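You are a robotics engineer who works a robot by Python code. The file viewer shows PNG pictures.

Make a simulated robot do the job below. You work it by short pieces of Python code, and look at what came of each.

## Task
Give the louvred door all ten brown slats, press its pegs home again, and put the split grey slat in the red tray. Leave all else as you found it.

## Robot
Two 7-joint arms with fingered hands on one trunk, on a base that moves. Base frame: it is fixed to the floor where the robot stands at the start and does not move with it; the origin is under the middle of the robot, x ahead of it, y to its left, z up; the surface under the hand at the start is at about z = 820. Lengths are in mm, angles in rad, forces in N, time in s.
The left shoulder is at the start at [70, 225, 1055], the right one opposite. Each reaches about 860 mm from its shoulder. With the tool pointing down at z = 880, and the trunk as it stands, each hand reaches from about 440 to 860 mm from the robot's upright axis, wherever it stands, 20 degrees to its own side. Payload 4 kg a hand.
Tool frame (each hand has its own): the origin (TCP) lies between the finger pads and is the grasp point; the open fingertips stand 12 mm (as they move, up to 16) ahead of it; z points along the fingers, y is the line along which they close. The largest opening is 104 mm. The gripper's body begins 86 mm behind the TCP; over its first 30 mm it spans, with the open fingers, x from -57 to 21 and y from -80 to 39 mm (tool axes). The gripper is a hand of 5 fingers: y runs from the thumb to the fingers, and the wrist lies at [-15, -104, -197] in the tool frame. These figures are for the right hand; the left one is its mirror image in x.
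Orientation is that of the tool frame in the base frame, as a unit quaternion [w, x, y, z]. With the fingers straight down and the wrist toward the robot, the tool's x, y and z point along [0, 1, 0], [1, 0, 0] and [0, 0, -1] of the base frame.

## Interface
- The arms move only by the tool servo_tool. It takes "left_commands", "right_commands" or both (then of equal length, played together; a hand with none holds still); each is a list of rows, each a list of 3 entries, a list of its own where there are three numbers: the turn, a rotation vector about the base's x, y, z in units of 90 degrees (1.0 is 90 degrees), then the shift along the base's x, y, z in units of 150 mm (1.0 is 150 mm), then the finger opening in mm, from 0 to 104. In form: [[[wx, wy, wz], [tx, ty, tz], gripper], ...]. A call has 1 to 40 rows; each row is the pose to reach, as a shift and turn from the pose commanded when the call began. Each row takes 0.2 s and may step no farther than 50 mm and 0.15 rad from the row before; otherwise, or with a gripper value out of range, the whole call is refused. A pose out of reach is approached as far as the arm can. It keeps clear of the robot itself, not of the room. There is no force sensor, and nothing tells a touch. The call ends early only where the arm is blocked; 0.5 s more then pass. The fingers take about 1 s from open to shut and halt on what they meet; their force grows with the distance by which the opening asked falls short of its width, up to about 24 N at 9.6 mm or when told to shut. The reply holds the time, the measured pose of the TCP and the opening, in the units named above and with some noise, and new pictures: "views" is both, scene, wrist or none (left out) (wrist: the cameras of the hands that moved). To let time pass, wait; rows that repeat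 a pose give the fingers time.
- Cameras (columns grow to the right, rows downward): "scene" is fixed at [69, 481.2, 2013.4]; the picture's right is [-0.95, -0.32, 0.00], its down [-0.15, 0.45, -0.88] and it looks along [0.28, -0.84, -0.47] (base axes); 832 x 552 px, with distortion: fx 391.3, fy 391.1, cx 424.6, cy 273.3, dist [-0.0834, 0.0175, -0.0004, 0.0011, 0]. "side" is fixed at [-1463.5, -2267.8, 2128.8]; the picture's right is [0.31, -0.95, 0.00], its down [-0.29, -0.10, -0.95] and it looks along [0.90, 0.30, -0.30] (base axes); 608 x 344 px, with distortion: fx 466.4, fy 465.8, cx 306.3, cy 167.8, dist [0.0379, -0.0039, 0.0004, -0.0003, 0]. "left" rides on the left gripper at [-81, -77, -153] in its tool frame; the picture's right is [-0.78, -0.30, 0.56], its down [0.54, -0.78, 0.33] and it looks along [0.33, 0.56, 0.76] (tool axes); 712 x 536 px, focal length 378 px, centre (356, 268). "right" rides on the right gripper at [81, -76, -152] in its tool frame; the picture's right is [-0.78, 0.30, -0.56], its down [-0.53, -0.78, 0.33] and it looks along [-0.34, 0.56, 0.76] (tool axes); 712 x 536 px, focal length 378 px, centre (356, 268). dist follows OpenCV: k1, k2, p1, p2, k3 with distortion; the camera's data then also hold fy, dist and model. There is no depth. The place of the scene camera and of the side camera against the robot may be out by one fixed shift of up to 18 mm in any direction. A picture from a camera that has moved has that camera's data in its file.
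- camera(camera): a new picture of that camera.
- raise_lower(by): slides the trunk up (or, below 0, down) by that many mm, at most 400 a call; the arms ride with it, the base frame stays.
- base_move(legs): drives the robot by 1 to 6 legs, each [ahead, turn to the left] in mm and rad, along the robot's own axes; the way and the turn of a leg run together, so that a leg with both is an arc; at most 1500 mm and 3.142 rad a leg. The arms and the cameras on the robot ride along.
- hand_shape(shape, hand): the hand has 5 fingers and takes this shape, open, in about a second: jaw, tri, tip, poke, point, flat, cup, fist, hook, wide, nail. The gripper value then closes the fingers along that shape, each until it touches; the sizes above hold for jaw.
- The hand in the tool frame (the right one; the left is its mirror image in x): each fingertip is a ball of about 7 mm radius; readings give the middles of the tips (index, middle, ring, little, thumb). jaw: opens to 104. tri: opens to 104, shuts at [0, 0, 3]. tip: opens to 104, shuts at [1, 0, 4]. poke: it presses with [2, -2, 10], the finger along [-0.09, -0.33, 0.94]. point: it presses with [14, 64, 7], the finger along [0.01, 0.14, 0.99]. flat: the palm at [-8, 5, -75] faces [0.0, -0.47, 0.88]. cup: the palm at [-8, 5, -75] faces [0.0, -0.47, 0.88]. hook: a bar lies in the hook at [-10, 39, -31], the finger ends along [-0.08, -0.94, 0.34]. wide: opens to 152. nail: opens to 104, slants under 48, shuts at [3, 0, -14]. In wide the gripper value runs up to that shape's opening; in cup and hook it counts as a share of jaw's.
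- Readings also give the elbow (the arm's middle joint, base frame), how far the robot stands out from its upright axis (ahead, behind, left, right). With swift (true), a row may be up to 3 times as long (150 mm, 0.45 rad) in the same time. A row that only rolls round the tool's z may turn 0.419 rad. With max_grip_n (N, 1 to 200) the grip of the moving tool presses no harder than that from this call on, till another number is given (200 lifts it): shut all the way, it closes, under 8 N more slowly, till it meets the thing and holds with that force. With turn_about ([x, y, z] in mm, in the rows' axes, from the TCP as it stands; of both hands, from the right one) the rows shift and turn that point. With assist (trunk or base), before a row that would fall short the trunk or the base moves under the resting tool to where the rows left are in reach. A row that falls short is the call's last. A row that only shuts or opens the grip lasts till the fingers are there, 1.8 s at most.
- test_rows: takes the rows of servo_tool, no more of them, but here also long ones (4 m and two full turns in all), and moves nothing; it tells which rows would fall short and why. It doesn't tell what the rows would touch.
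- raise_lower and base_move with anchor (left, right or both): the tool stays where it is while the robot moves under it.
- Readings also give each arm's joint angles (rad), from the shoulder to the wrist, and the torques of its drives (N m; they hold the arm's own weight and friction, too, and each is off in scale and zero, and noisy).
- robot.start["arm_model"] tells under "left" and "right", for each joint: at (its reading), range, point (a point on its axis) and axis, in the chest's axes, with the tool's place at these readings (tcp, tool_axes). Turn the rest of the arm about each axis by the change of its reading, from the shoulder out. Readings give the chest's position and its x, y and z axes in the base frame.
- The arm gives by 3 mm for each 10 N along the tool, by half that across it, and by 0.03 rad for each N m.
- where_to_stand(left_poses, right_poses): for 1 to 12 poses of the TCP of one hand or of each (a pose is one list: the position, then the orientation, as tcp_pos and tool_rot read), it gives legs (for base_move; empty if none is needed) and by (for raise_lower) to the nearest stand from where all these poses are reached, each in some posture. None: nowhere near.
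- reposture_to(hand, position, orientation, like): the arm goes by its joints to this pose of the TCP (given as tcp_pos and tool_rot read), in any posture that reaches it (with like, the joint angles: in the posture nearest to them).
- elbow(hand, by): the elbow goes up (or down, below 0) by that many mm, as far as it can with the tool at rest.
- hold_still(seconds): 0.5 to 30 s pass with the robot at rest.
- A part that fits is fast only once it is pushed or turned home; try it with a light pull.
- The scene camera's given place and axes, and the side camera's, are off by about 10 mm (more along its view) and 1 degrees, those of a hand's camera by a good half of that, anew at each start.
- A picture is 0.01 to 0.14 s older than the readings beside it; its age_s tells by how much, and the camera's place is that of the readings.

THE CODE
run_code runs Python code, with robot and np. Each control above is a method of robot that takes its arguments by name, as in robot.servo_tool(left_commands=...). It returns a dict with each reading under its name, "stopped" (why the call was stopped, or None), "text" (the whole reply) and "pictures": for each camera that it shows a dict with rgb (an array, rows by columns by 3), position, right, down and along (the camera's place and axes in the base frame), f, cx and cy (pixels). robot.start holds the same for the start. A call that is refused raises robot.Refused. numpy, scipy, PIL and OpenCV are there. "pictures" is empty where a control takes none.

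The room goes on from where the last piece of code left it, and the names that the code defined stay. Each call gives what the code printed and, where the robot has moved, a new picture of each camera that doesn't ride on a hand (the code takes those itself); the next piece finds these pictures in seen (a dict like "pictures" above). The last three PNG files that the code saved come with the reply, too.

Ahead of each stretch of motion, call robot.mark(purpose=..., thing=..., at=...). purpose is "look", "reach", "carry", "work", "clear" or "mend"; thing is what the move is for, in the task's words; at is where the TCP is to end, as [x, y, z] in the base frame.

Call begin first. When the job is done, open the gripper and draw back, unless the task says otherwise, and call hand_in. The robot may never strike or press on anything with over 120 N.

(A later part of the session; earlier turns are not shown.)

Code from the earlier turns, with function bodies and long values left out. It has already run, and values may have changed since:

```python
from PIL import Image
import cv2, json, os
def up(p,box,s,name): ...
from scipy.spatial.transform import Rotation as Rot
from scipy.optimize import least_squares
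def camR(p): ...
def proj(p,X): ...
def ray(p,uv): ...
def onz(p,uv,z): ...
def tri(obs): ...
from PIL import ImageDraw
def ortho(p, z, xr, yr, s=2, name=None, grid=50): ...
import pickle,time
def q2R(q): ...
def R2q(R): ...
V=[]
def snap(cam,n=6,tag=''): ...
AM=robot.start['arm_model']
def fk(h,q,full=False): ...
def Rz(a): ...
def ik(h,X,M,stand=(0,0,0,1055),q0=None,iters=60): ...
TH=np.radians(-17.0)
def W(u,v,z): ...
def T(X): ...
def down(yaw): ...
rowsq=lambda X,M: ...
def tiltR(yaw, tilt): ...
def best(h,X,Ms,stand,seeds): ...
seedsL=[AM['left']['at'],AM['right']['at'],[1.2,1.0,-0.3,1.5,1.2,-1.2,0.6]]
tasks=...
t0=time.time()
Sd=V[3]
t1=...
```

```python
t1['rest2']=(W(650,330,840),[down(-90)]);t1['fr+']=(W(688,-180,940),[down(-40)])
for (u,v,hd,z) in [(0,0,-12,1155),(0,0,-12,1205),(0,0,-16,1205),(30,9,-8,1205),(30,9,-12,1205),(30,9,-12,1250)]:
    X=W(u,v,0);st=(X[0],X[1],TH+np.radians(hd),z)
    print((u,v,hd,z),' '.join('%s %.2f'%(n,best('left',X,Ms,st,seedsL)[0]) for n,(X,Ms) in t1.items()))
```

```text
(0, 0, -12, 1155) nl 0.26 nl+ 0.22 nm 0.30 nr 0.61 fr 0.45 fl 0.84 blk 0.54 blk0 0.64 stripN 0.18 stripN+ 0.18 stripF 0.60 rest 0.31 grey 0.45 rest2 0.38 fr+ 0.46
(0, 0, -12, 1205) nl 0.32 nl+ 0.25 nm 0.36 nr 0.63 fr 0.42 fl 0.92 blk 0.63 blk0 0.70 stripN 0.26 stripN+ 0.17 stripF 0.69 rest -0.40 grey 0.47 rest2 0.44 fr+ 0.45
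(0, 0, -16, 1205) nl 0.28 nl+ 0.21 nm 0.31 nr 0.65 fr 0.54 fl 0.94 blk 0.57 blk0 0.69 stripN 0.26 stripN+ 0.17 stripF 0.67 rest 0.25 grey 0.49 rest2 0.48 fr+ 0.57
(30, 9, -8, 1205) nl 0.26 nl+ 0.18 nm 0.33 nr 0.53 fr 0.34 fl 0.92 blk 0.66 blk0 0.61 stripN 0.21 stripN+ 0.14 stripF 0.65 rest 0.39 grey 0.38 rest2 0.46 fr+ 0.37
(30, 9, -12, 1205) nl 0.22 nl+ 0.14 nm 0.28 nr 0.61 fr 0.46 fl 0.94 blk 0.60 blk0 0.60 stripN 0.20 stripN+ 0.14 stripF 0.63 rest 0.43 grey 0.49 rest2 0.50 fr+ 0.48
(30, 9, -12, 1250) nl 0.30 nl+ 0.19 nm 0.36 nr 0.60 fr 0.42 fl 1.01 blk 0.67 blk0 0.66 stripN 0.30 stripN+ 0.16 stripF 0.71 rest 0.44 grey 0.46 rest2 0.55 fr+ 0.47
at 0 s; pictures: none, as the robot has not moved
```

```python
LOG=[]
ST={'r':robot.start}
def rec(r,show=True):
    ST['r']=r;LOG.append({k:x for k,x in r.items() if k!='pictures'})
    if show:
        s='t %.1f stopped %s'%(r['time'],r['stopped'])
        for h in('left','right'):
            if h+'_tcp_pos' in r:
                M=Rz(TH).T@q2R(r[h+'_tool_rot']).as_matrix()
                s+='\n  %s T=%s z=%s y=%s gap %.1f'%(h,T(r[h+'_tcp_pos']),np.round(M[:,2],3).tolist(),np.round(M[:,1],3).tolist(),r[h+'_finger_gap'])
        print(s)
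    return r
def snap(cam,n=6,tag=''):
    ims=[]
    for i in range(n):
        p=robot.camera(camera=cam)['pictures'][cam];ims.append(p['rgb'].astype(np.float32))
    v=dict(p);v['rgb']=np.clip(np.mean(ims,0)+.5,0,255).astype(np.uint8);v['cam']=cam;v['tag']=tag
    v['r']={k:x for k,x in ST['r'].items() if k not in('pictures','arm_model')}
    V.append(v);v['id']=len(V)-1
    return v
for v in V: v['r']={k:x for k,x in robot.start.items() if k not in('pictures','arm_model')}
robot.mark(purpose='reach',thing='pegs of the louvred door',at=[470,-420,1200])
r=rec(robot.raise_lower(by=150))
a=snap('left',6,'raised');b=snap('right',6,'raised')
r=rec(robot.base_move(legs=[[30,-0.506]]));print(r['text'])
c=snap('left',6,'turned');d=snap('right',6,'turned');snap('scene',3,'turned')
def sheet(vs,name,s=1):
    im=np.hstack([v['rgb'] for v in vs]);im=Image.fromarray(im);im.resize((int(im.width*s),int(im.height*s)),Image.BICUBIC).save(name)
sheet([a,b],'l.png');sheet([c,d],'r.png')
for v in(a,b,c,d):
    h=v['cam'];M=q2R(v['r'][h+'_tool_rot']).as_matrix();print(v['id'],h,M.T@(v['position']-np.array(v['r'][h+'_tcp_pos'])),np.round(camR(v)@M,4).tolist())
```

```text
t 2.4 stopped None
  left T=[ 590.09  161.06 1198.4 ] z=[-0.001, -0.002, -1.0] y=[0.955, 0.295, -0.001] gap 103.6
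  right T=[ 473.58 -220.58 1178.4 ] z=[-0.003, -0.001, -1.0] y=[0.956, 0.294, -0.003] gap 103.5
t 4.5 stopped None
  left T=[ 621.15 -152.56 1200.1 ] z=[-0.001, -0.001, -1.0] y=[0.975, -0.222, -0.001] gap 103.6
  right T=[ 331.77 -425.39 1179.4 ] z=[0.0, 0.0, -1.0] y=[0.975, -0.222, 0.0] gap 103.5
time: 4.5
left_tcp_pos: [549.4, -327.5, 1200.1]
left_tool_rot: [0.0, 0.865, 0.501, -0.001]
left_finger_gap: 103.6
left_shape: jaw
left_fingertips: [[-6.0, 58.3, 2.9], [10.4, 58.3, 4.3], [27.9, 59.8, -0.3], [42.1, 57.4, -18.9], [-0.2, -58.7, 2.5]]
left_joint angles: [1.435, -0.091, -0.653, 1.326, 0.431, -2.0, 0.735]
left_joint torques: [14.29, -0.96, 4.2, 2.28, -0.65, 0.31, -0.01]
left_elbow: [463.5, -49.0, 1176.8]
right_tcp_pos: [192.9, -503.8, 1179.4]
right_tool_rot: [0.0, 0.865, 0.501, 0.0]
right_finger_gap: 103.5
right_shape: jaw
right_fingertips: [[5.9, 59.1, 3.4], [-11.1, 58.6, 3.8], [-28.4, 59.1, -0.2], [-43.4, 57.1, -19.5], [-0.3, -57.9, 2.1]]
right_joint angles: [0.463, 2.222, -0.138, 2.267, 1.922, -0.923, 0.592]
right_joint torques: [2.34, 9.11, 5.57, -4.86, -0.05, 0.55, 0.2]
right_elbow: [-216.6, -433.3, 1389.6]
trunk travel left (down, up): [-699.0, 241.0]
robot x, y, heading: [31.6, -6.8, -0.521]
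stands out: [686.0, 270.0, 308.0, 569.0]
chest position: [29.4, -8.2, 1204.0]
chest axes: [[0.8671, -0.4982, -0.0004], [0.4982, 0.8671, -0.0003], [0.0005, 0.0001, 1.0]]
4 left [ -82.    -77.75 -153.87] [[-0.7736, -0.2984, 0.5591], [0.5384, -0.7749, 0.3312], [0.3345, 0.5572, 0.76]]
5 right [  81.71  -77.41 -151.78] [[-0.7777, 0.2948, -0.5552], [-0.5332, -0.7773, 0.3341], [-0.3332, 0.5558, 0.7617]]
6 left [ -83.59  -76.86 -152.98] [[-0.7752, -0.296, 0.558], [0.5351, -0.777, 0.3314], [0.3354, 0.5555, 0.7608]]
7 right [  80.57  -77.81 -151.4 ] [[-0.776, 0.2961, -0.5568], [-0.5347, -0.7772, 0.3319], [-0.3344, 0.5553, 0.7615]]
at 5 s; pictures: scene, side, l.png, r.png
```

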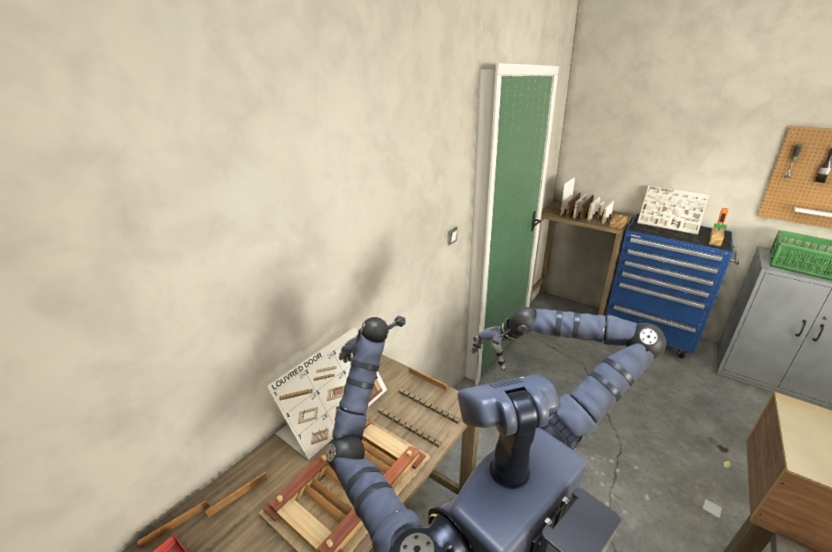

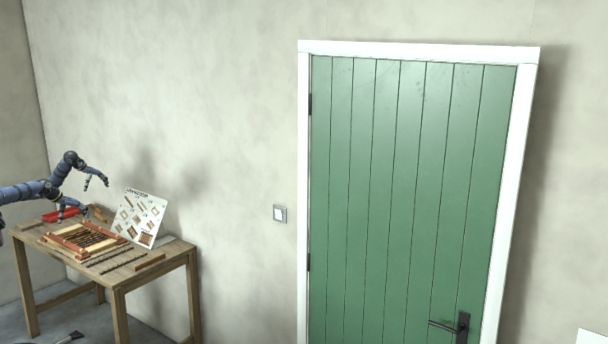

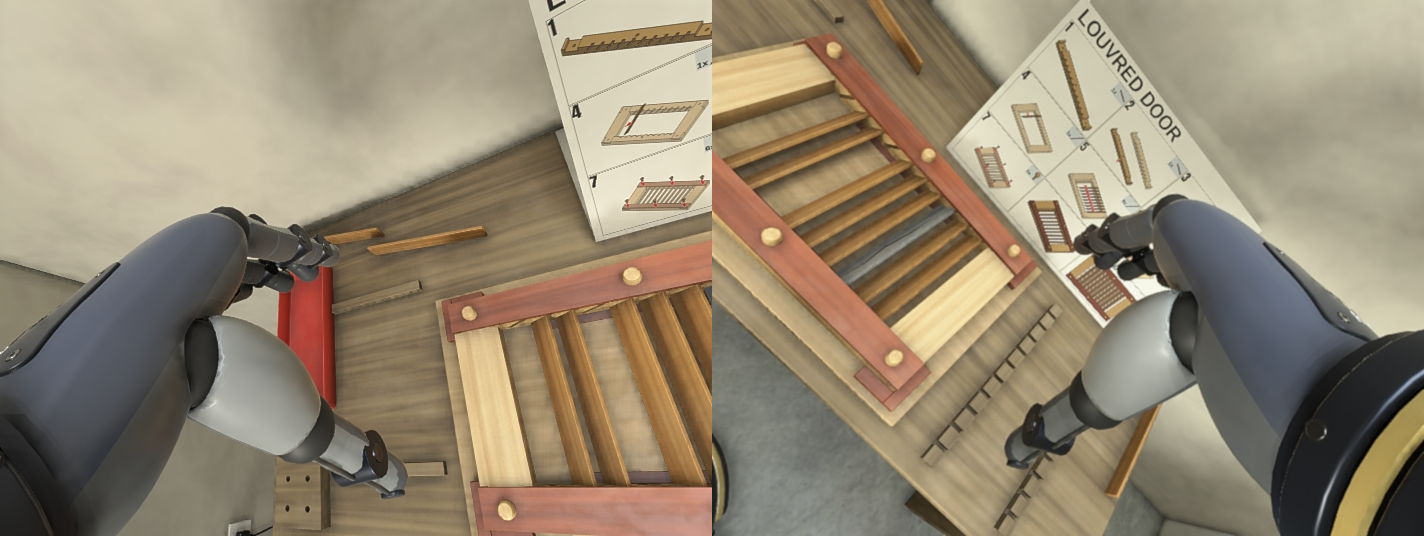

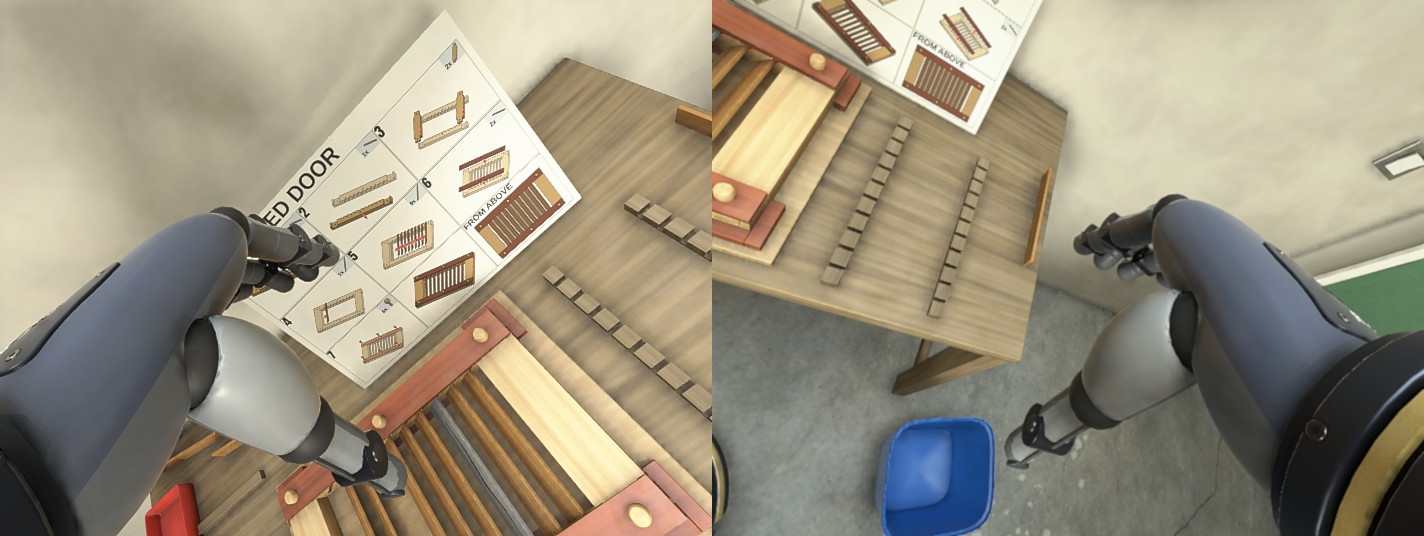

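```python
up(V[6],(230,0,600,400),3.5,'l.png')
up(V[4],(520,0,712,250),5,'r.png')
up(V[5],(0,0,400,450),3,'s.png')
```

```text
at 5 s; pictures: l.png, r.png, s.png
```

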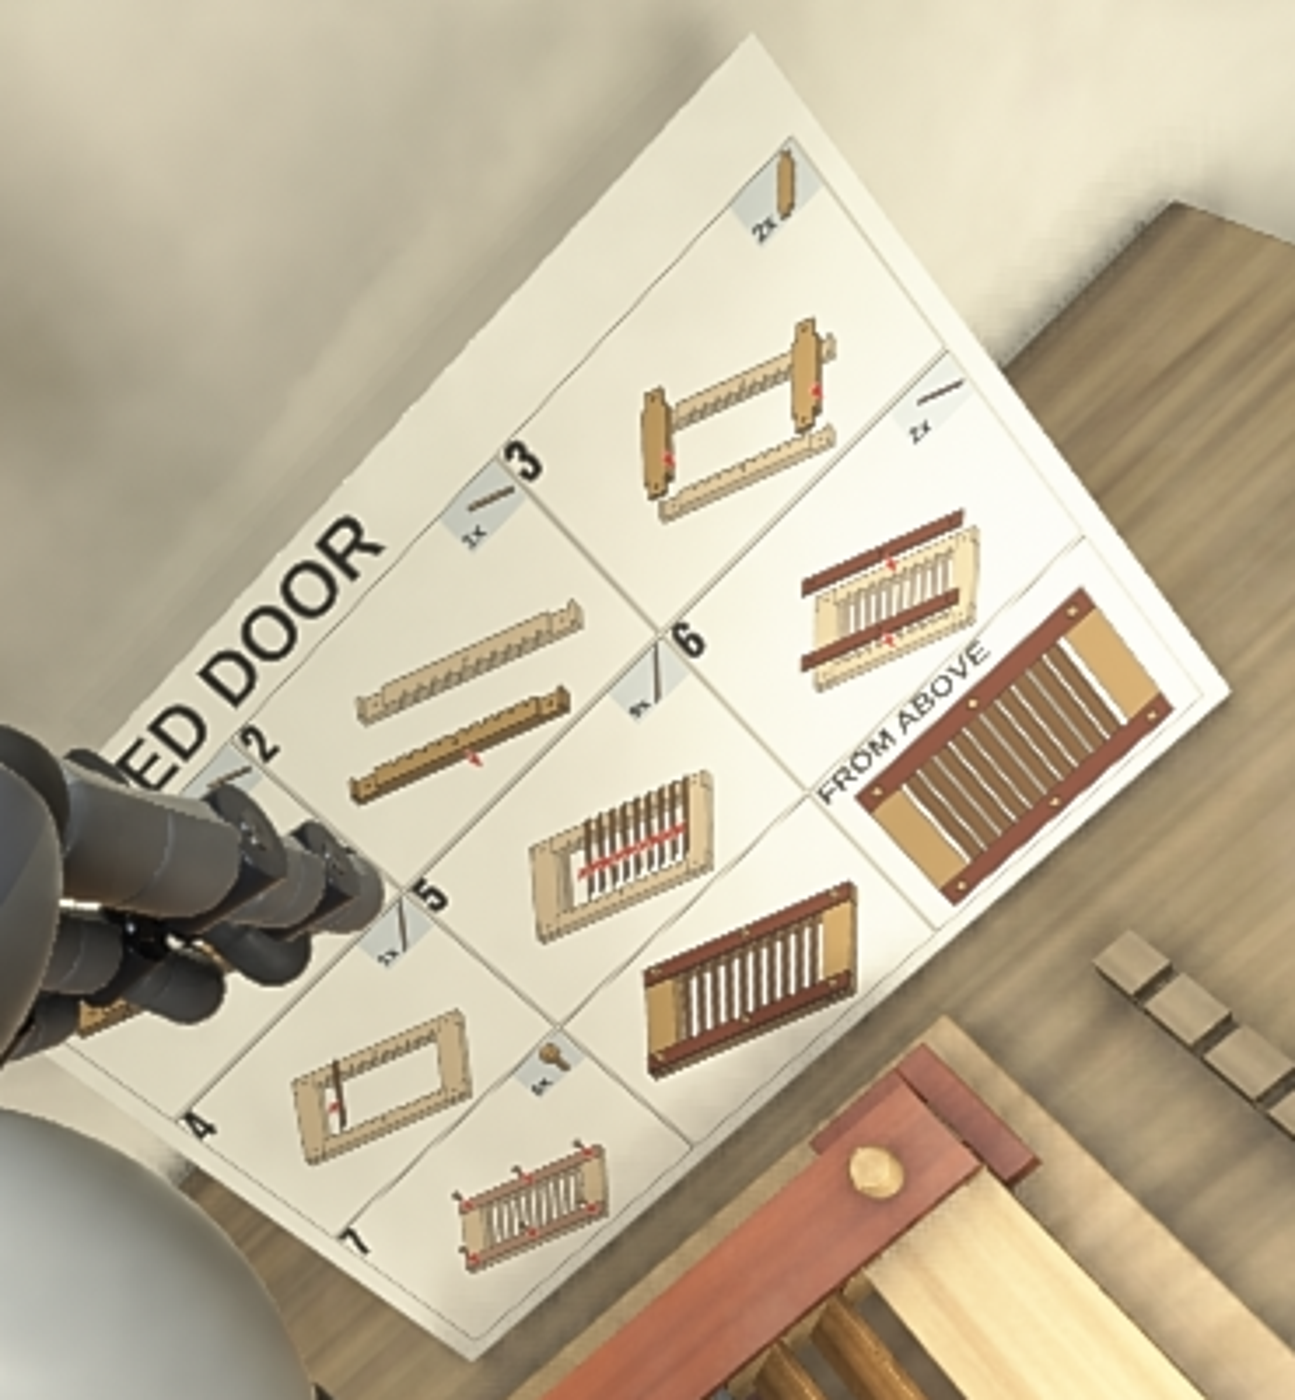

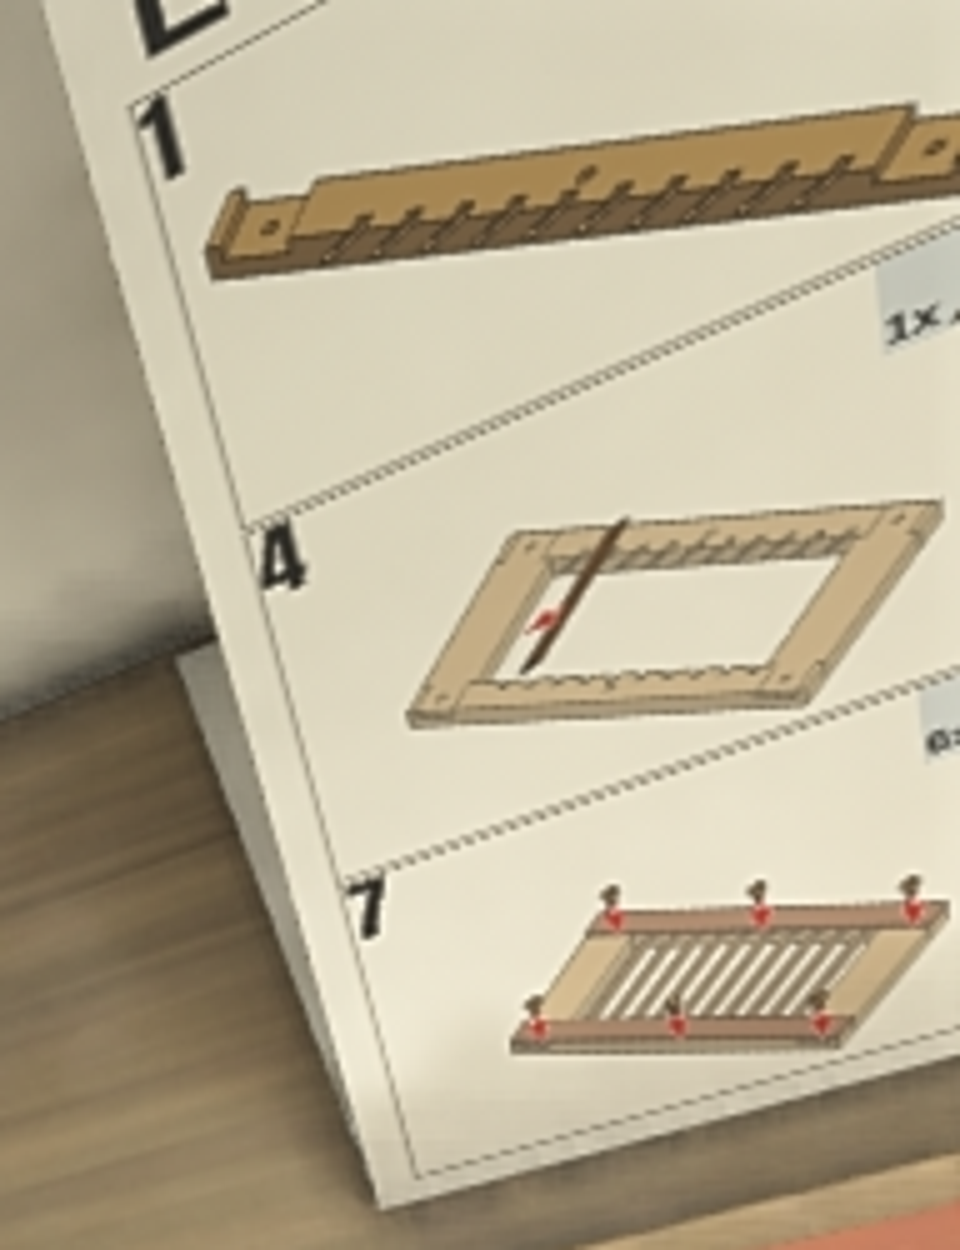

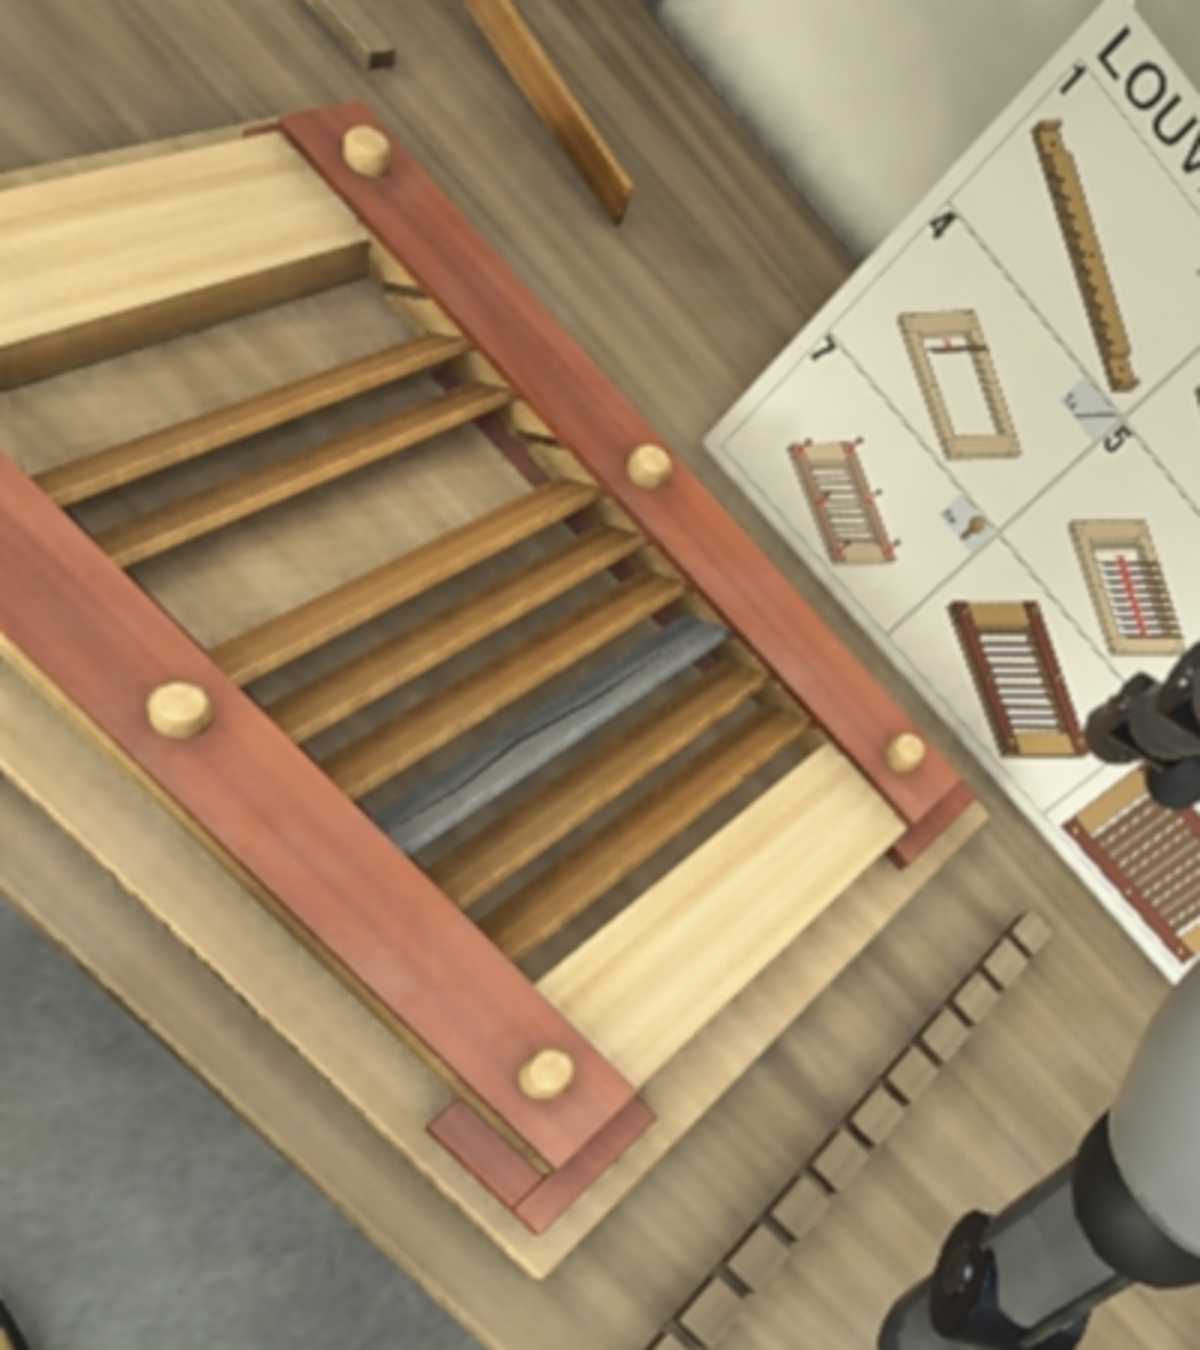

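```python
print(os.cpu_count())
up(V[4],(260,200,712,536),3,'l.png')
up(V[6],(260,180,712,536),3,'r.png')
up(V[7],(0,0,400,380),3,'s.png')
```

```text
2
at 5 s; pictures: l.png, r.png, s.png
```

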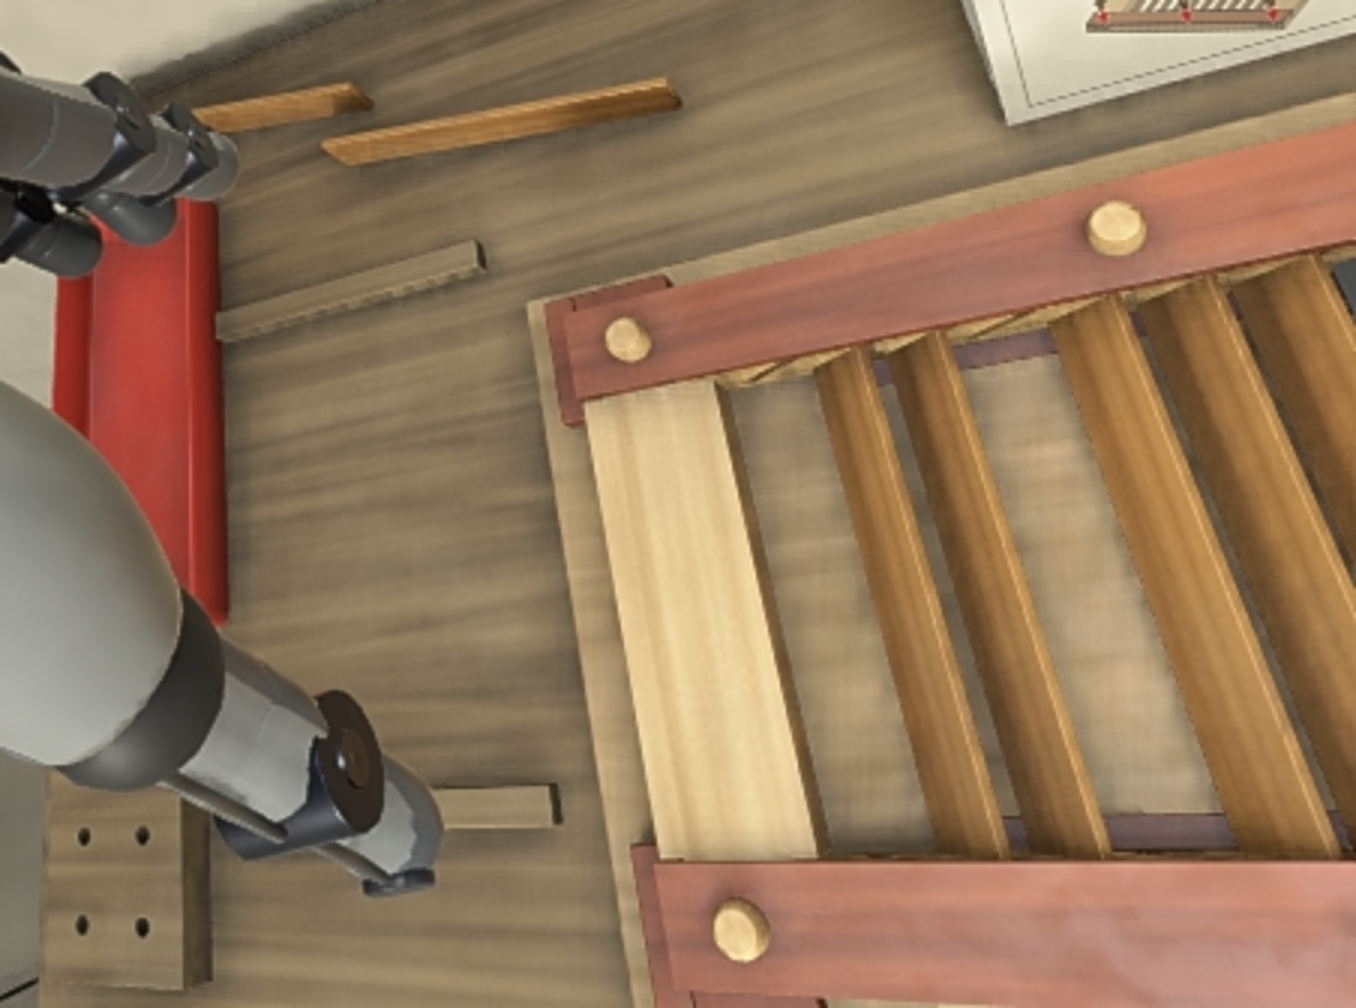

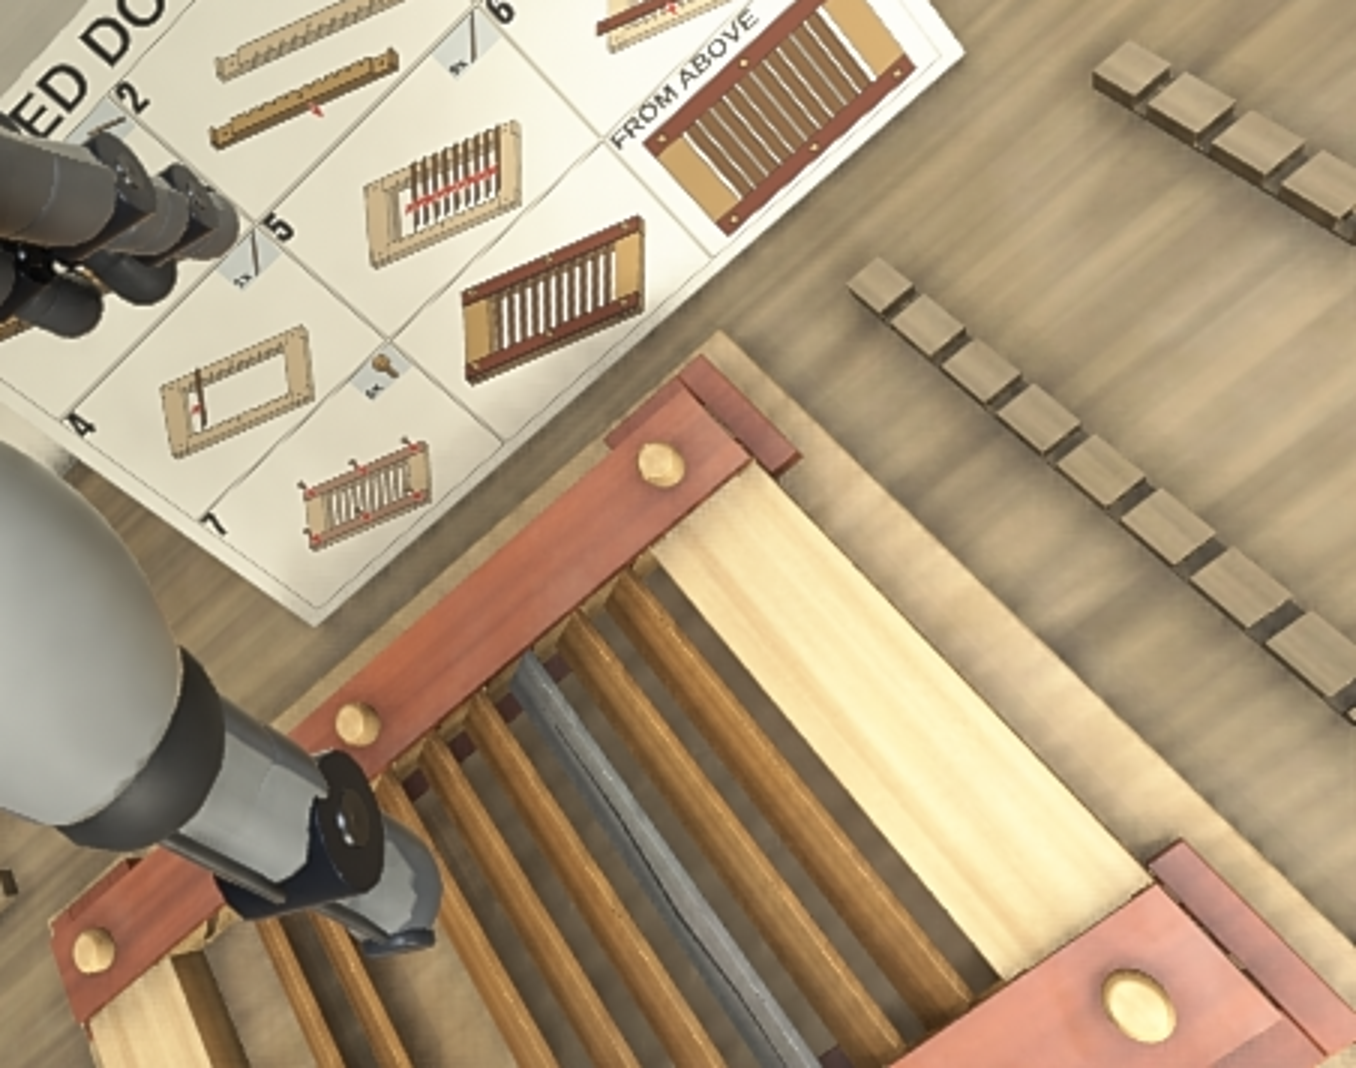

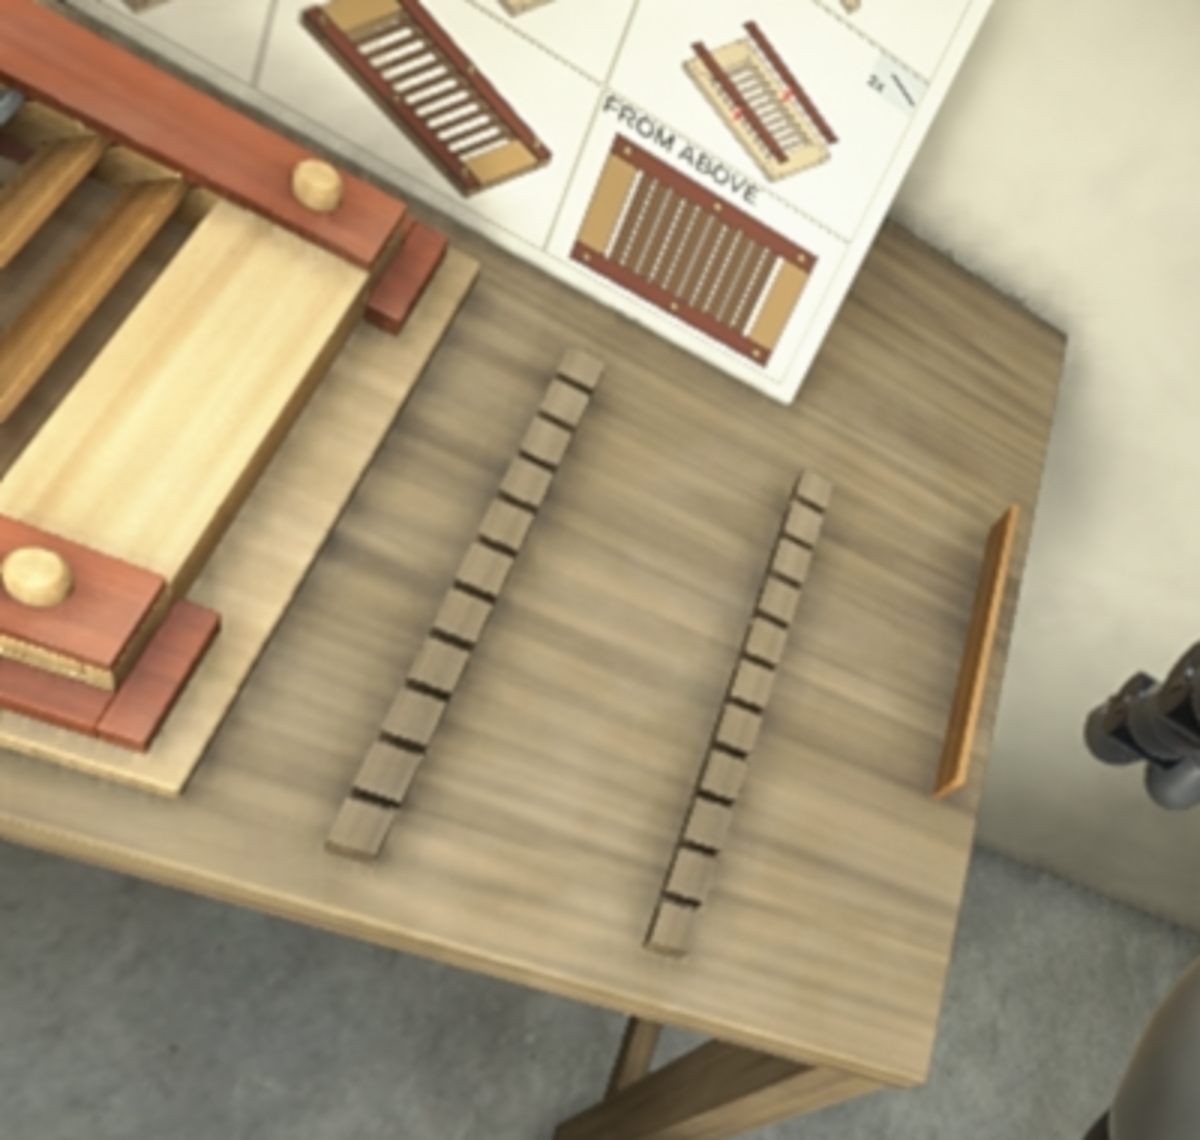

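```python
CR={'0a':(0,180,130,2.8),'0b':(0,380,150,3.5),'1':(1,0,0,3),'4a':(4,260,200,3),'4b':(4,520,0,5),'5':(5,0,0,3),'6a':(6,230,0,3.5),'6b':(6,260,180,3),'7':(7,0,0,3)}
raw={
'shBL':{'0a':(1138,148),'1':(806,247),'4b':(381,1210),'5':(703,441),'6a':(471,1361)},
'shBR':{'6a':(1231,690),'7':(790,404),'5':(1172,982)},
'shi':{'0a':(1162,121),'1':(830,258),'4b':(417,1177),'5':(724,445),'6a':(477,1340)},
'x45':{'1':(1171,354),'5':(1000,530),'6a':(559,1027)},
'x12':{'5':(1124,412),'6a':(403,887)},
'x56':{'6a':(811,793),'7':(605,86)},
'b78':{'1':(1029,488),'5':(890,633),'6a':(693,1145),'7':(254,86)},
'b89':{'5':(1045,812),'6a':(935,930),'7':(546,250)},
'l47':{'1':(975,108),'4b':(343,882),'5':(838,338),'6a':(338,1237)},
'tabBR':{'6a':(1175,203),'7':(1066,335)},
'bdFL':{'0a':(584,386),'4a':(528,304)},
'bdFR':{'5':(988,815),'6a':(945,1015),'7':(480,263)},
'bdNR':{'1':(641,1268),'5':(541,1273),'7':(178,793)},
'fsLI':{'0b':(75,535),'4a':(577,400),'5':(281,122),'6b':(78,1018)},
'fsRI':{'1':(1083,700),'5':(915,820),'6b':(746,456),'7':(369,262)},
'nsRO':{'1':(672,1115),'5':(556,1164),'7':(109,664)},
'nsRI':{'1':(766,1020),'5':(637,1089),'6b':(1154,883),'7':(164,579)},
'A_r':{'0a':(740,119),'4a':(668,79),'5':(633,189)},
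'A_l':{'0a':(374,220),'4a':(322,143)},
'jNR':{'1':(787,1056),'5':(656,1116),'6b':(1180,840),'7':(220,615)},
'jFR':{'5':(903,860),'6b':(800,456),'7':(396,322)},
'h21':{'0a':(79,1004),'4a':(83,836)},'h22':{'0a':(138,1004),'4a':(142,834)},'h31':{'0a':(68,1108),'4a':(82,925)},'h32':{'0a':(129,1112),'4a':(142,927)},
'rlI':{'0b':(272,503),'4a':(713,380),'5':(371,240),'6b':(170,958)},
}
PTS={n:[(CR[k][0],np.array([CR[k][1]+p[0]/CR[k][3],CR[k][2]+p[1]/CR[k][3]])) for k,p in d.items()] for n,d in raw.items()}
# nominal mounts (mean of what the pictures tell)
def mount_of(v):
    h=v['cam'];M=q2R(v['r'][h+'_tool_rot']).as_matrix();return M.T@(v['position']-np.array(v['r'][h+'_tcp_pos'])),camR(v)@M
NOM={}
for h,sg in(('left',-1),('right',1)):
    ms=[mount_of(v) for v in V if v['cam']==h]
    NOM[h]=(np.array([-81.,-77,-153]) if h=='left' else np.array([81.,-76.5,-152]),Rot.from_matrix(np.array([m[1] for m in ms])).mean().as_matrix())
def hand_pose(v):
    h=v['cam'];M1=q2R(v['r'][h+'_tool_rot']).as_matrix();X1=np.array(v['r'][h+'_tcp_pos'])
    M2=Rot.from_matrix(camR(v).T@NOM[h][1]).as_matrix();M=Rot.from_matrix(np.array([M1,M2])).mean().as_matrix()
    X2=v['position']-M@NOM[h][0]
    return (X1+X2)/2,M
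CAL={'left':np.zeros(7),'right':np.zeros(7)}   # shift (tool axes, mm), turn (camera axes, mrad), focal (permille)
def cam_of(v,cal=None,dp=None):
    h=v['cam'];c=CAL[h] if cal is None else cal
    if 'hp' not in v: v['hp']=hand_pose(v)
    X,M=v['hp']
    if dp is None: dp=v.get('dp',np.zeros(6))
    X=X+dp[:3];M=Rot.from_rotvec(dp[3:]/1000).as_matrix()@M
    Rc=Rot.from_rotvec(c[3:6]/1000).as_matrix()@NOM[h][1]@M.T
    return dict(rgb=v['rgb'],position=X+M@(NOM[h][0]+c[:3]),right=Rc[0],down=Rc[1],along=Rc[2],f=v['f']*(1+c[6]/1000),cx=v['cx'],cy=v['cy'],X=X,M=M)
ids=[0,1,4,5,6,7];names=list(PTS)
X0=np.array([tri([(V[i],uv) for i,uv in PTS[n]])[0] for n in names])
def res(x):
    cal={'left':x[:7],'right':x[7:14]};dps=x[14:14+6*len(ids)].reshape(-1,6);Xs=x[14+6*len(ids):].reshape(-1,3)
    cams={i:cam_of(V[i],cal[V[i]['cam']],dps[k]) for k,i in enumerate(ids)}
    r=[(proj(cams[i],Xs[k])-uv)/0.5 for k,n in enumerate(names) for i,uv in PTS[n]]
    pr=np.array([4,4,4,8,8,8,3.]);return np.r_[np.concatenate(r),x[:7]/pr,x[7:14]/pr,(dps/np.array([.5,.5,.5,1,1,1])).ravel()]
s=least_squares(res,np.r_[np.zeros(14+6*len(ids)),X0.ravel()],loss='soft_l1')
cov=np.linalg.inv(s.jac.T@s.jac);sd=np.sqrt(np.diag(cov))
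print(s.x[:7],sd[:7]);print(s.x[7:14],sd[7:14]);print(s.x[14:14+36].reshape(-1,6))
Xs=s.x[50:].reshape(-1,3);rr=s.fun;k=0
for j,n in enumerate(names):
    m=len(PTS[n])*2;print(n,T(Xs[j]),rr[k:k+m]*.5);k+=m
CAL['left']=s.x[:7];CAL['right']=s.x[7:14]
for k,i in enumerate(ids): V[i]['dp']=s.x[14+6*k:20+6*k]
```

```text
[ -3.58  -2.39   3.26  -4.43 -10.39   6.26   1.79] [3.43 3.13 4.38 4.55 5.14 5.13 3.32]
[  2.63 -10.62  -3.31  -4.97   5.54   4.88  -3.63] [2.63 3.13 4.39 5.18 4.06 4.84 4.75]
[[-0.13 -0.01 -0.16  0.03  0.23 -0.21]
 [-0.12  0.41 -0.12  0.19  0.16  0.37]
 [ 0.01 -0.32  0.13 -0.36 -0.09 -0.14]
 [ 0.22 -0.23  0.17 -0.22 -0.26 -0.18]
 [ 0.21  0.17 -0.01  0.09 -0.28  0.35]
 [-0.17  0.01  0.    0.09  0.04 -0.05]]
shBL [763.03  18.65 821.01] [-0.14 -0.11 -0.01  0.18  0.14  0.08  0.07 -0.17  0.02  0.13]
shBR [ 761.72 -400.56  816.52] [-0.56  0.46  0.    0.08  5.45  4.89]
shi [767.96   9.37 824.09] [ 0.16  0.11  0.09 -0.46 -0.19  0.05 -0.21  0.74 -0.1  -0.38]
x45 [ 808.97 -123.44  901.6 ] [ 0.32  0.07 -0.57  0.31 -0.4  -0.02]
x12 [ 855.54 -123.6   976.87] [ 0.1   1.05 -0.7   0.13]
x56 [ 805.75 -257.99  903.13] [-0.01  0.04  0.04 -0.  ]
b78 [ 765.87 -123.72  827.56] [-0.09  0.2  -0.37 -0.04  0.09 -0.07  0.19 -0.43]
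b89 [ 765.96 -257.88  825.54] [-0.2  -0.09  0.18 -0.3  -0.13 -0.06]
l47 [813.41   7.37 897.55] [-0.98 -0.04  0.4  -0.34 -1.71 -0.69  0.17 -2.04]
tabBR [ 956.2  -568.78  815.48] [-0.    0.02  0.04 -0.01]
bdFL [737.45 239.91 825.96] [-0.08  0.11  0.1  -0.14]
bdFR [ 736.16 -235.61  824.66] [ 0.39 -0.35  0.03  0.2  -0.01  0.24]
bdNR [ 429.51 -234.07  818.6 ] [ 0.05 -0.23 -0.01  0.29 -0.03  0.06]
fsLI [676.72 213.7  856.76] [ 0.12  0.06 -0.21 -0.89  0.07 -0.1   0.41  0.51]
fsRI [ 674.47 -205.62  859.19] [-0.21 -0.11 -0.25 -0.17  0.35 -0.04  0.39 -0.25]
nsRO [ 454.21 -204.47  858.65] [-0.31  0.23  0.72 -0.18 -0.07 -0.06]
nsRI [ 492.89 -204.83  857.63] [ 0.31 -0.38 -0.3  -0.2   0.06  0.22  0.26  0.42]
A_r [825.27 146.3  843.57] [ 0.29  0.1  -0.31  0.16  0.33 -0.16]
A_l [859.62 342.77 841.9 ] [-0.07  0.1   0.09 -0.13]
jNR [ 496.83 -220.28  837.21] [-0.07  0.43  0.29 -0.53  0.05 -0.1  -0.28  0.03]
jFR [ 667.23 -220.45  837.45] [ 1.06  1.01 -0.45  0.08 -0.33  0.14]
h21 [506.71 524.63 835.01] [-0.01 -0.05  0.01  0.06]
h22 [506.75 483.69 835.72] [-0.02 -0.2   0.03  0.25]
h31 [467.07 521.92 837.41] [ 0.    0.01 -0.   -0.01]
h32 [466.74 483.42 836.11] [ 0.01  0.05 -0.01 -0.06]
rlI [672.79 154.76 852.14] [-0.1  -0.02  0.14  0.28 -0.02 -0.16  0.06 -0.28]
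at 5 s; pictures: none, as the robot has not moved
```

```python
def overlay(cam,box,s,segs=(),circs=(),pts=(),name=None,col=(0,255,0,200)):
    im=Image.fromarray(cam['rgb']).crop(box);im=im.resize((int(im.width*s),int(im.height*s)),Image.BICUBIC);d=ImageDraw.Draw(im,'RGBA')
    f=lambda X:[tuple(q) for q in (proj(cam,X)-np.array(box[:2]))*s]
    for sg in segs:
        sg=np.array(sg)
        if (proj(cam,sg)>-9000).all(): d.line(f(sg),fill=col,width=1)
    for X,rad in circs:
        w=X-cam['position'];L_=np.linalg.norm(w);w/=L_;a=np.cross(w,[.3,.5,.8]);a/=np.linalg.norm(a);b=np.cross(w,a);t=np.linspace(0,2*np.pi,40)
        d.line(f(X+rad*(np.outer(np.cos(t),a)+np.outer(np.sin(t),b))),fill=(0,255,255,220),width=1)
    for X in pts:
        x,y=f(np.array([X]))[0];d.line([(x-4,y),(x+4,y)],fill=(255,0,255,255));d.line([(x,y-4),(x,y+4)],fill=(255,0,255,255))
    if name: im.save(name)
    return im
def tips(v,c=None):
    c=c or cam_of(v);return [(c['X']+c['M']@np.array(t),7.) for t in v['r'][v['cam']+'_fingertips']]
def cat(ims,name,cols=None):
    cols=cols or len(ims);w=max(i.width for i in ims);h=max(i.height for i in ims);rows=(len(ims)+cols-1)//cols
    o=Image.new('RGB',(w*cols,h*rows))
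    for k,i in enumerate(ims):o.paste(i,((k%cols)*w,(k//cols)*h))
    o.save(name);return o
ims=[]
for i,bx in((0,(240,210,360,310)),(0,(320,415,440,515)),(7,(350,195,470,295)),(7,(275,385,395,485))):
    c=cam_of(V[i]);ims.append(overlay(c,bx,6,circs=tips(V[i])))
cat(ims,'l.png',2)
```

```text
at 5 s; pictures: l.png
```

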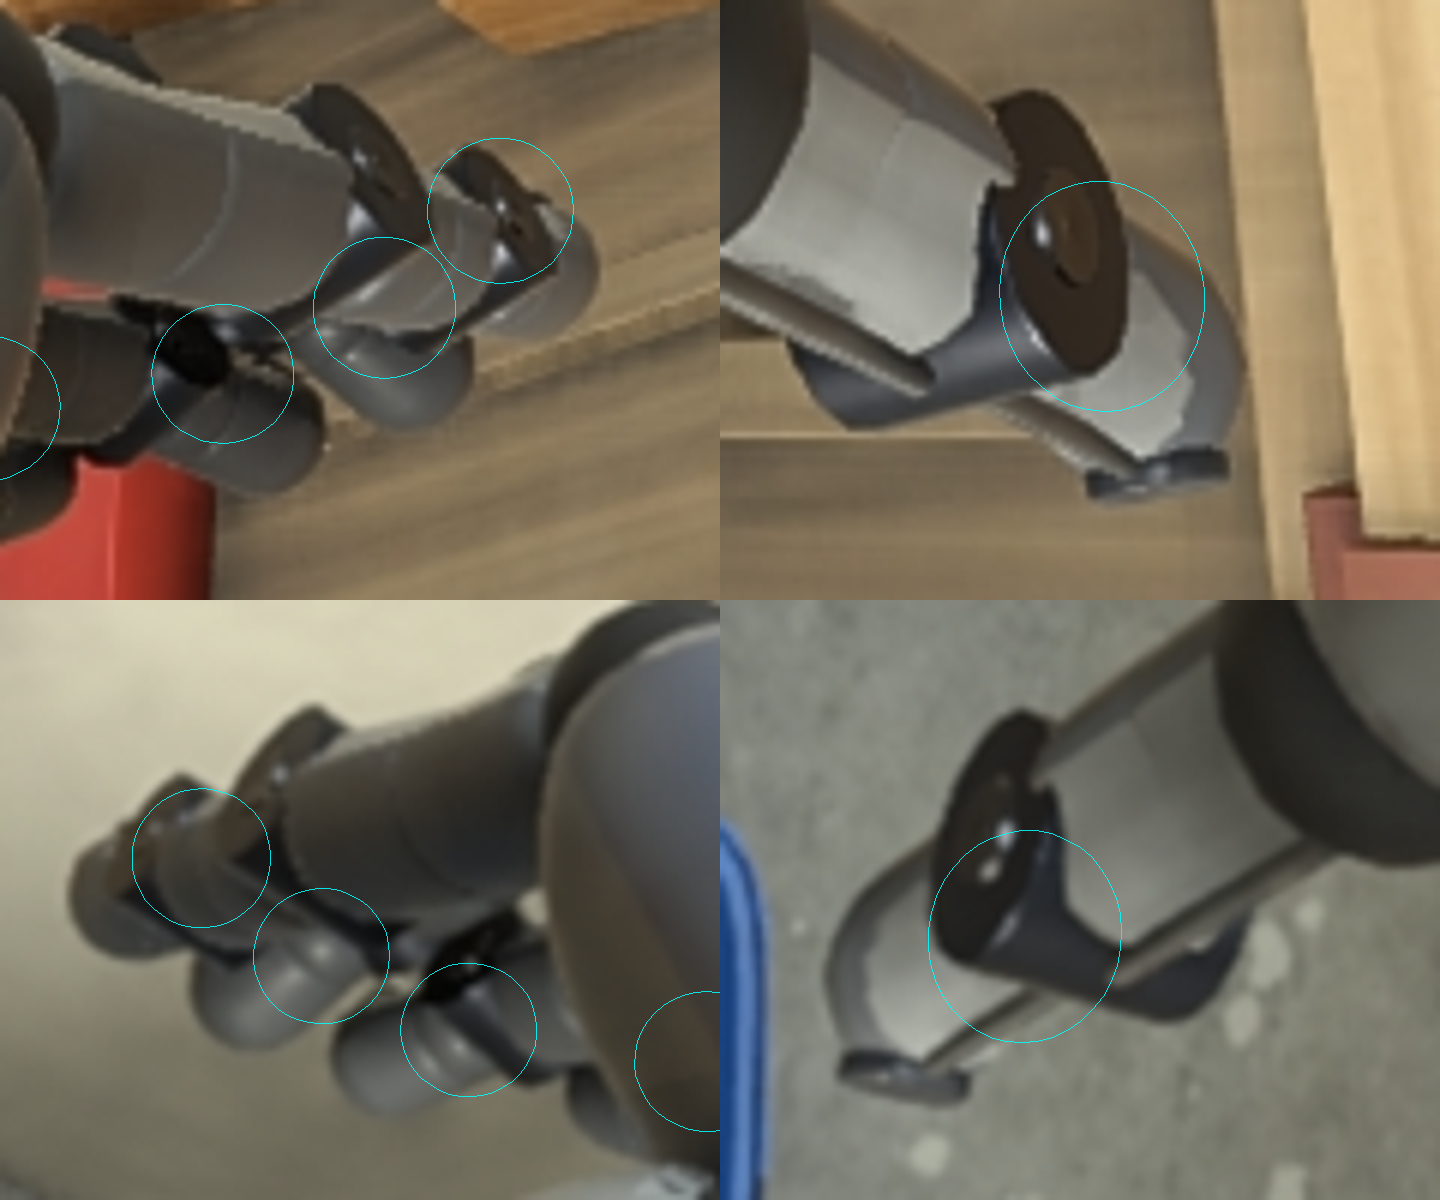

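```python
TIPOBS=[(0,0,(328.3,254.7),1.5),(0,1,(307,270),1.2),(0,2,(282.8,280.7),1.2),(0,4,(390,479),2.5),(7,0,(372.8,243.3),1.5),(7,1,(393,258.8),1.2),(7,2,(416.3,269.5),1.2),(7,4,(309.7,449.2),2.5)]
def tipres(cal):
    o=[]
    for i,k,uv,sg in TIPOBS:
        c=cam_of(V[i],cal[V[i]['cam']]);o.append((proj(c,tips(V[i],c)[k][0])-uv)/sg)
    return np.concatenate(o)
PTS['shBR']=PTS['shBR'][:2];PTS['l47']=PTS['l47'][:2]
def res2(x): return np.r_[res(x),tipres({'left':x[:7],'right':x[7:14]})]
s=least_squares(res2,s.x,loss='soft_l1')
cov=np.linalg.inv(s.jac.T@s.jac);sd=np.sqrt(np.diag(cov))
print(s.x[:7],sd[:7]);print(s.x[7:14],sd[7:14]);print(s.x[14:14+36].reshape(-1,6));print(s.fun[-16:])
Xs=s.x[50:].reshape(-1,3);rr=s.fun;k=0
for j,n in enumerate(names):
    m=len(PTS[n])*2;print(n,T(Xs[j]),rr[k:k+m]*.5);k+=m
CAL['left']=s.x[:7];CAL['right']=s.x[7:14]
for k,i in enumerate(ids): V[i]['dp']=s.x[14+6*k:20+6*k]
ims=[]
for i,bx in((0,(240,210,360,310)),(0,(320,415,440,515)),(7,(350,195,470,295)),(7,(275,385,395,485))):
    c=cam_of(V[i]);ims.append(overlay(c,bx,6,circs=tips(V[i])))
cat(ims,'l.png',2)
```

```text
[-5.17  2.    0.12 -5.02 -6.51  6.7  -0.36] [1.01 1.32 1.47 3.39 4.08 2.61 2.7 ]
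[-1.77 -6.79 -8.85 -6.21 10.3   4.15 -2.01] [1.25 1.33 1.77 3.82 3.19 1.8  3.51]
[[-0.08 -0.03 -0.27  0.04  0.25 -0.36]
 [-0.45  0.96 -0.37  0.24  0.5   0.3 ]
 [-0.   -0.54  0.22 -0.68 -0.09  0.04]
 [ 0.19 -0.42  0.17 -0.2  -0.36 -0.17]
 [ 0.26  0.21  0.14  0.29 -0.43  0.3 ]
 [ 0.    0.09  0.04  0.02 -0.11  0.1 ]]
[-0.11 -0.06  1.52  0.34 -0.65  0.48 -0.32 -1.1  -0.06 -0.48  0.01 -0.03  1.19  1.22  0.26 -1.08]
shBL [769.64  19.32 822.33] [-0.16 -0.1  -0.06  0.29  0.25  0.05  0.04 -0.32 -0.04  0.1 ]
shBR [ 767.91 -403.37  818.46] [-0.03  0.17  0.23 -0.03]
shi [774.64   9.99 825.39] [ 0.12  0.11  0.03 -0.37 -0.09  0.01 -0.23  0.58 -0.16 -0.42]
x45 [ 815.66 -124.14  903.49] [ 0.31  0.11 -0.5   0.21 -0.35 -0.01]
x12 [ 862.91 -124.28  978.81] [ 0.09  0.85 -0.62  0.12]
x56 [ 812.46 -259.77  905.2 ] [ 0.03 -0.09 -0.1   0.01]
b78 [ 772.33 -124.26  829.13] [ 0.01  0.19 -0.24 -0.13  0.06 -0.02  0.1  -0.18]
b89 [ 772.81 -259.34  826.41] [ 0.03 -0.1   0.13 -0.25 -0.29  0.05]
l47 [820.73   8.12 899.07] [-1.27 -0.04  0.16 -0.53]
tabBR [ 965.58 -573.03  815.14] [-0.    0.18  0.31 -0.05]
bdFL [743.18 241.58 828.84] [-0.07  0.1   0.09 -0.13]
bdFR [ 742.6  -237.04  825.96] [ 0.65 -0.32  0.02  0.18 -0.1   0.31]
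bdNR [ 434.06 -235.89  819.37] [ 0.01 -0.29 -0.07  0.46  0.04 -0.03]
fsLI [682.25 215.17 859.28] [ 0.18  0.05 -0.2  -0.86 -0.01 -0.07  0.25  0.39]
fsRI [ 680.36 -206.94  860.95] [-0.18 -0.03 -0.15 -0.14  0.26 -0.08  0.19 -0.21]
nsRO [ 459.01 -206.08  859.77] [-0.46  0.21  0.61 -0.11  0.01 -0.17]
nsRI [ 497.87 -206.41  859.22] [ 0.25 -0.32 -0.33 -0.1   0.05  0.17  0.24  0.25]
A_r [832.43 147.87 845.02] [ 0.36  0.19 -0.31  0.07  0.36 -0.24]
A_l [865.39 344.67 845.93] [-0.08  0.11  0.09 -0.13]
jNR [ 501.87 -221.91  838.4 ] [-0.14  0.48  0.28 -0.41  0.07 -0.16 -0.28 -0.07]
jFR [ 673.02 -221.92  839.2 ] [ 1.25  1.11 -0.42  0.04 -0.44  0.15]
h21 [511.03 525.93 839.64] [-0.01 -0.07  0.01  0.09]
h22 [511.14 484.98 840.14] [-0.03 -0.23  0.03  0.3 ]
h31 [471.35 523.09 842.01] [-0.   -0.02  0.01  0.02]
h32 [471.09 484.57 840.54] [ 0.    0.01 -0.   -0.02]
rlI [678.51 156.04 854.11] [-0.06 -0.02  0.16  0.31 -0.12 -0.11 -0.07 -0.44]
at 5 s; pictures: l.png
```

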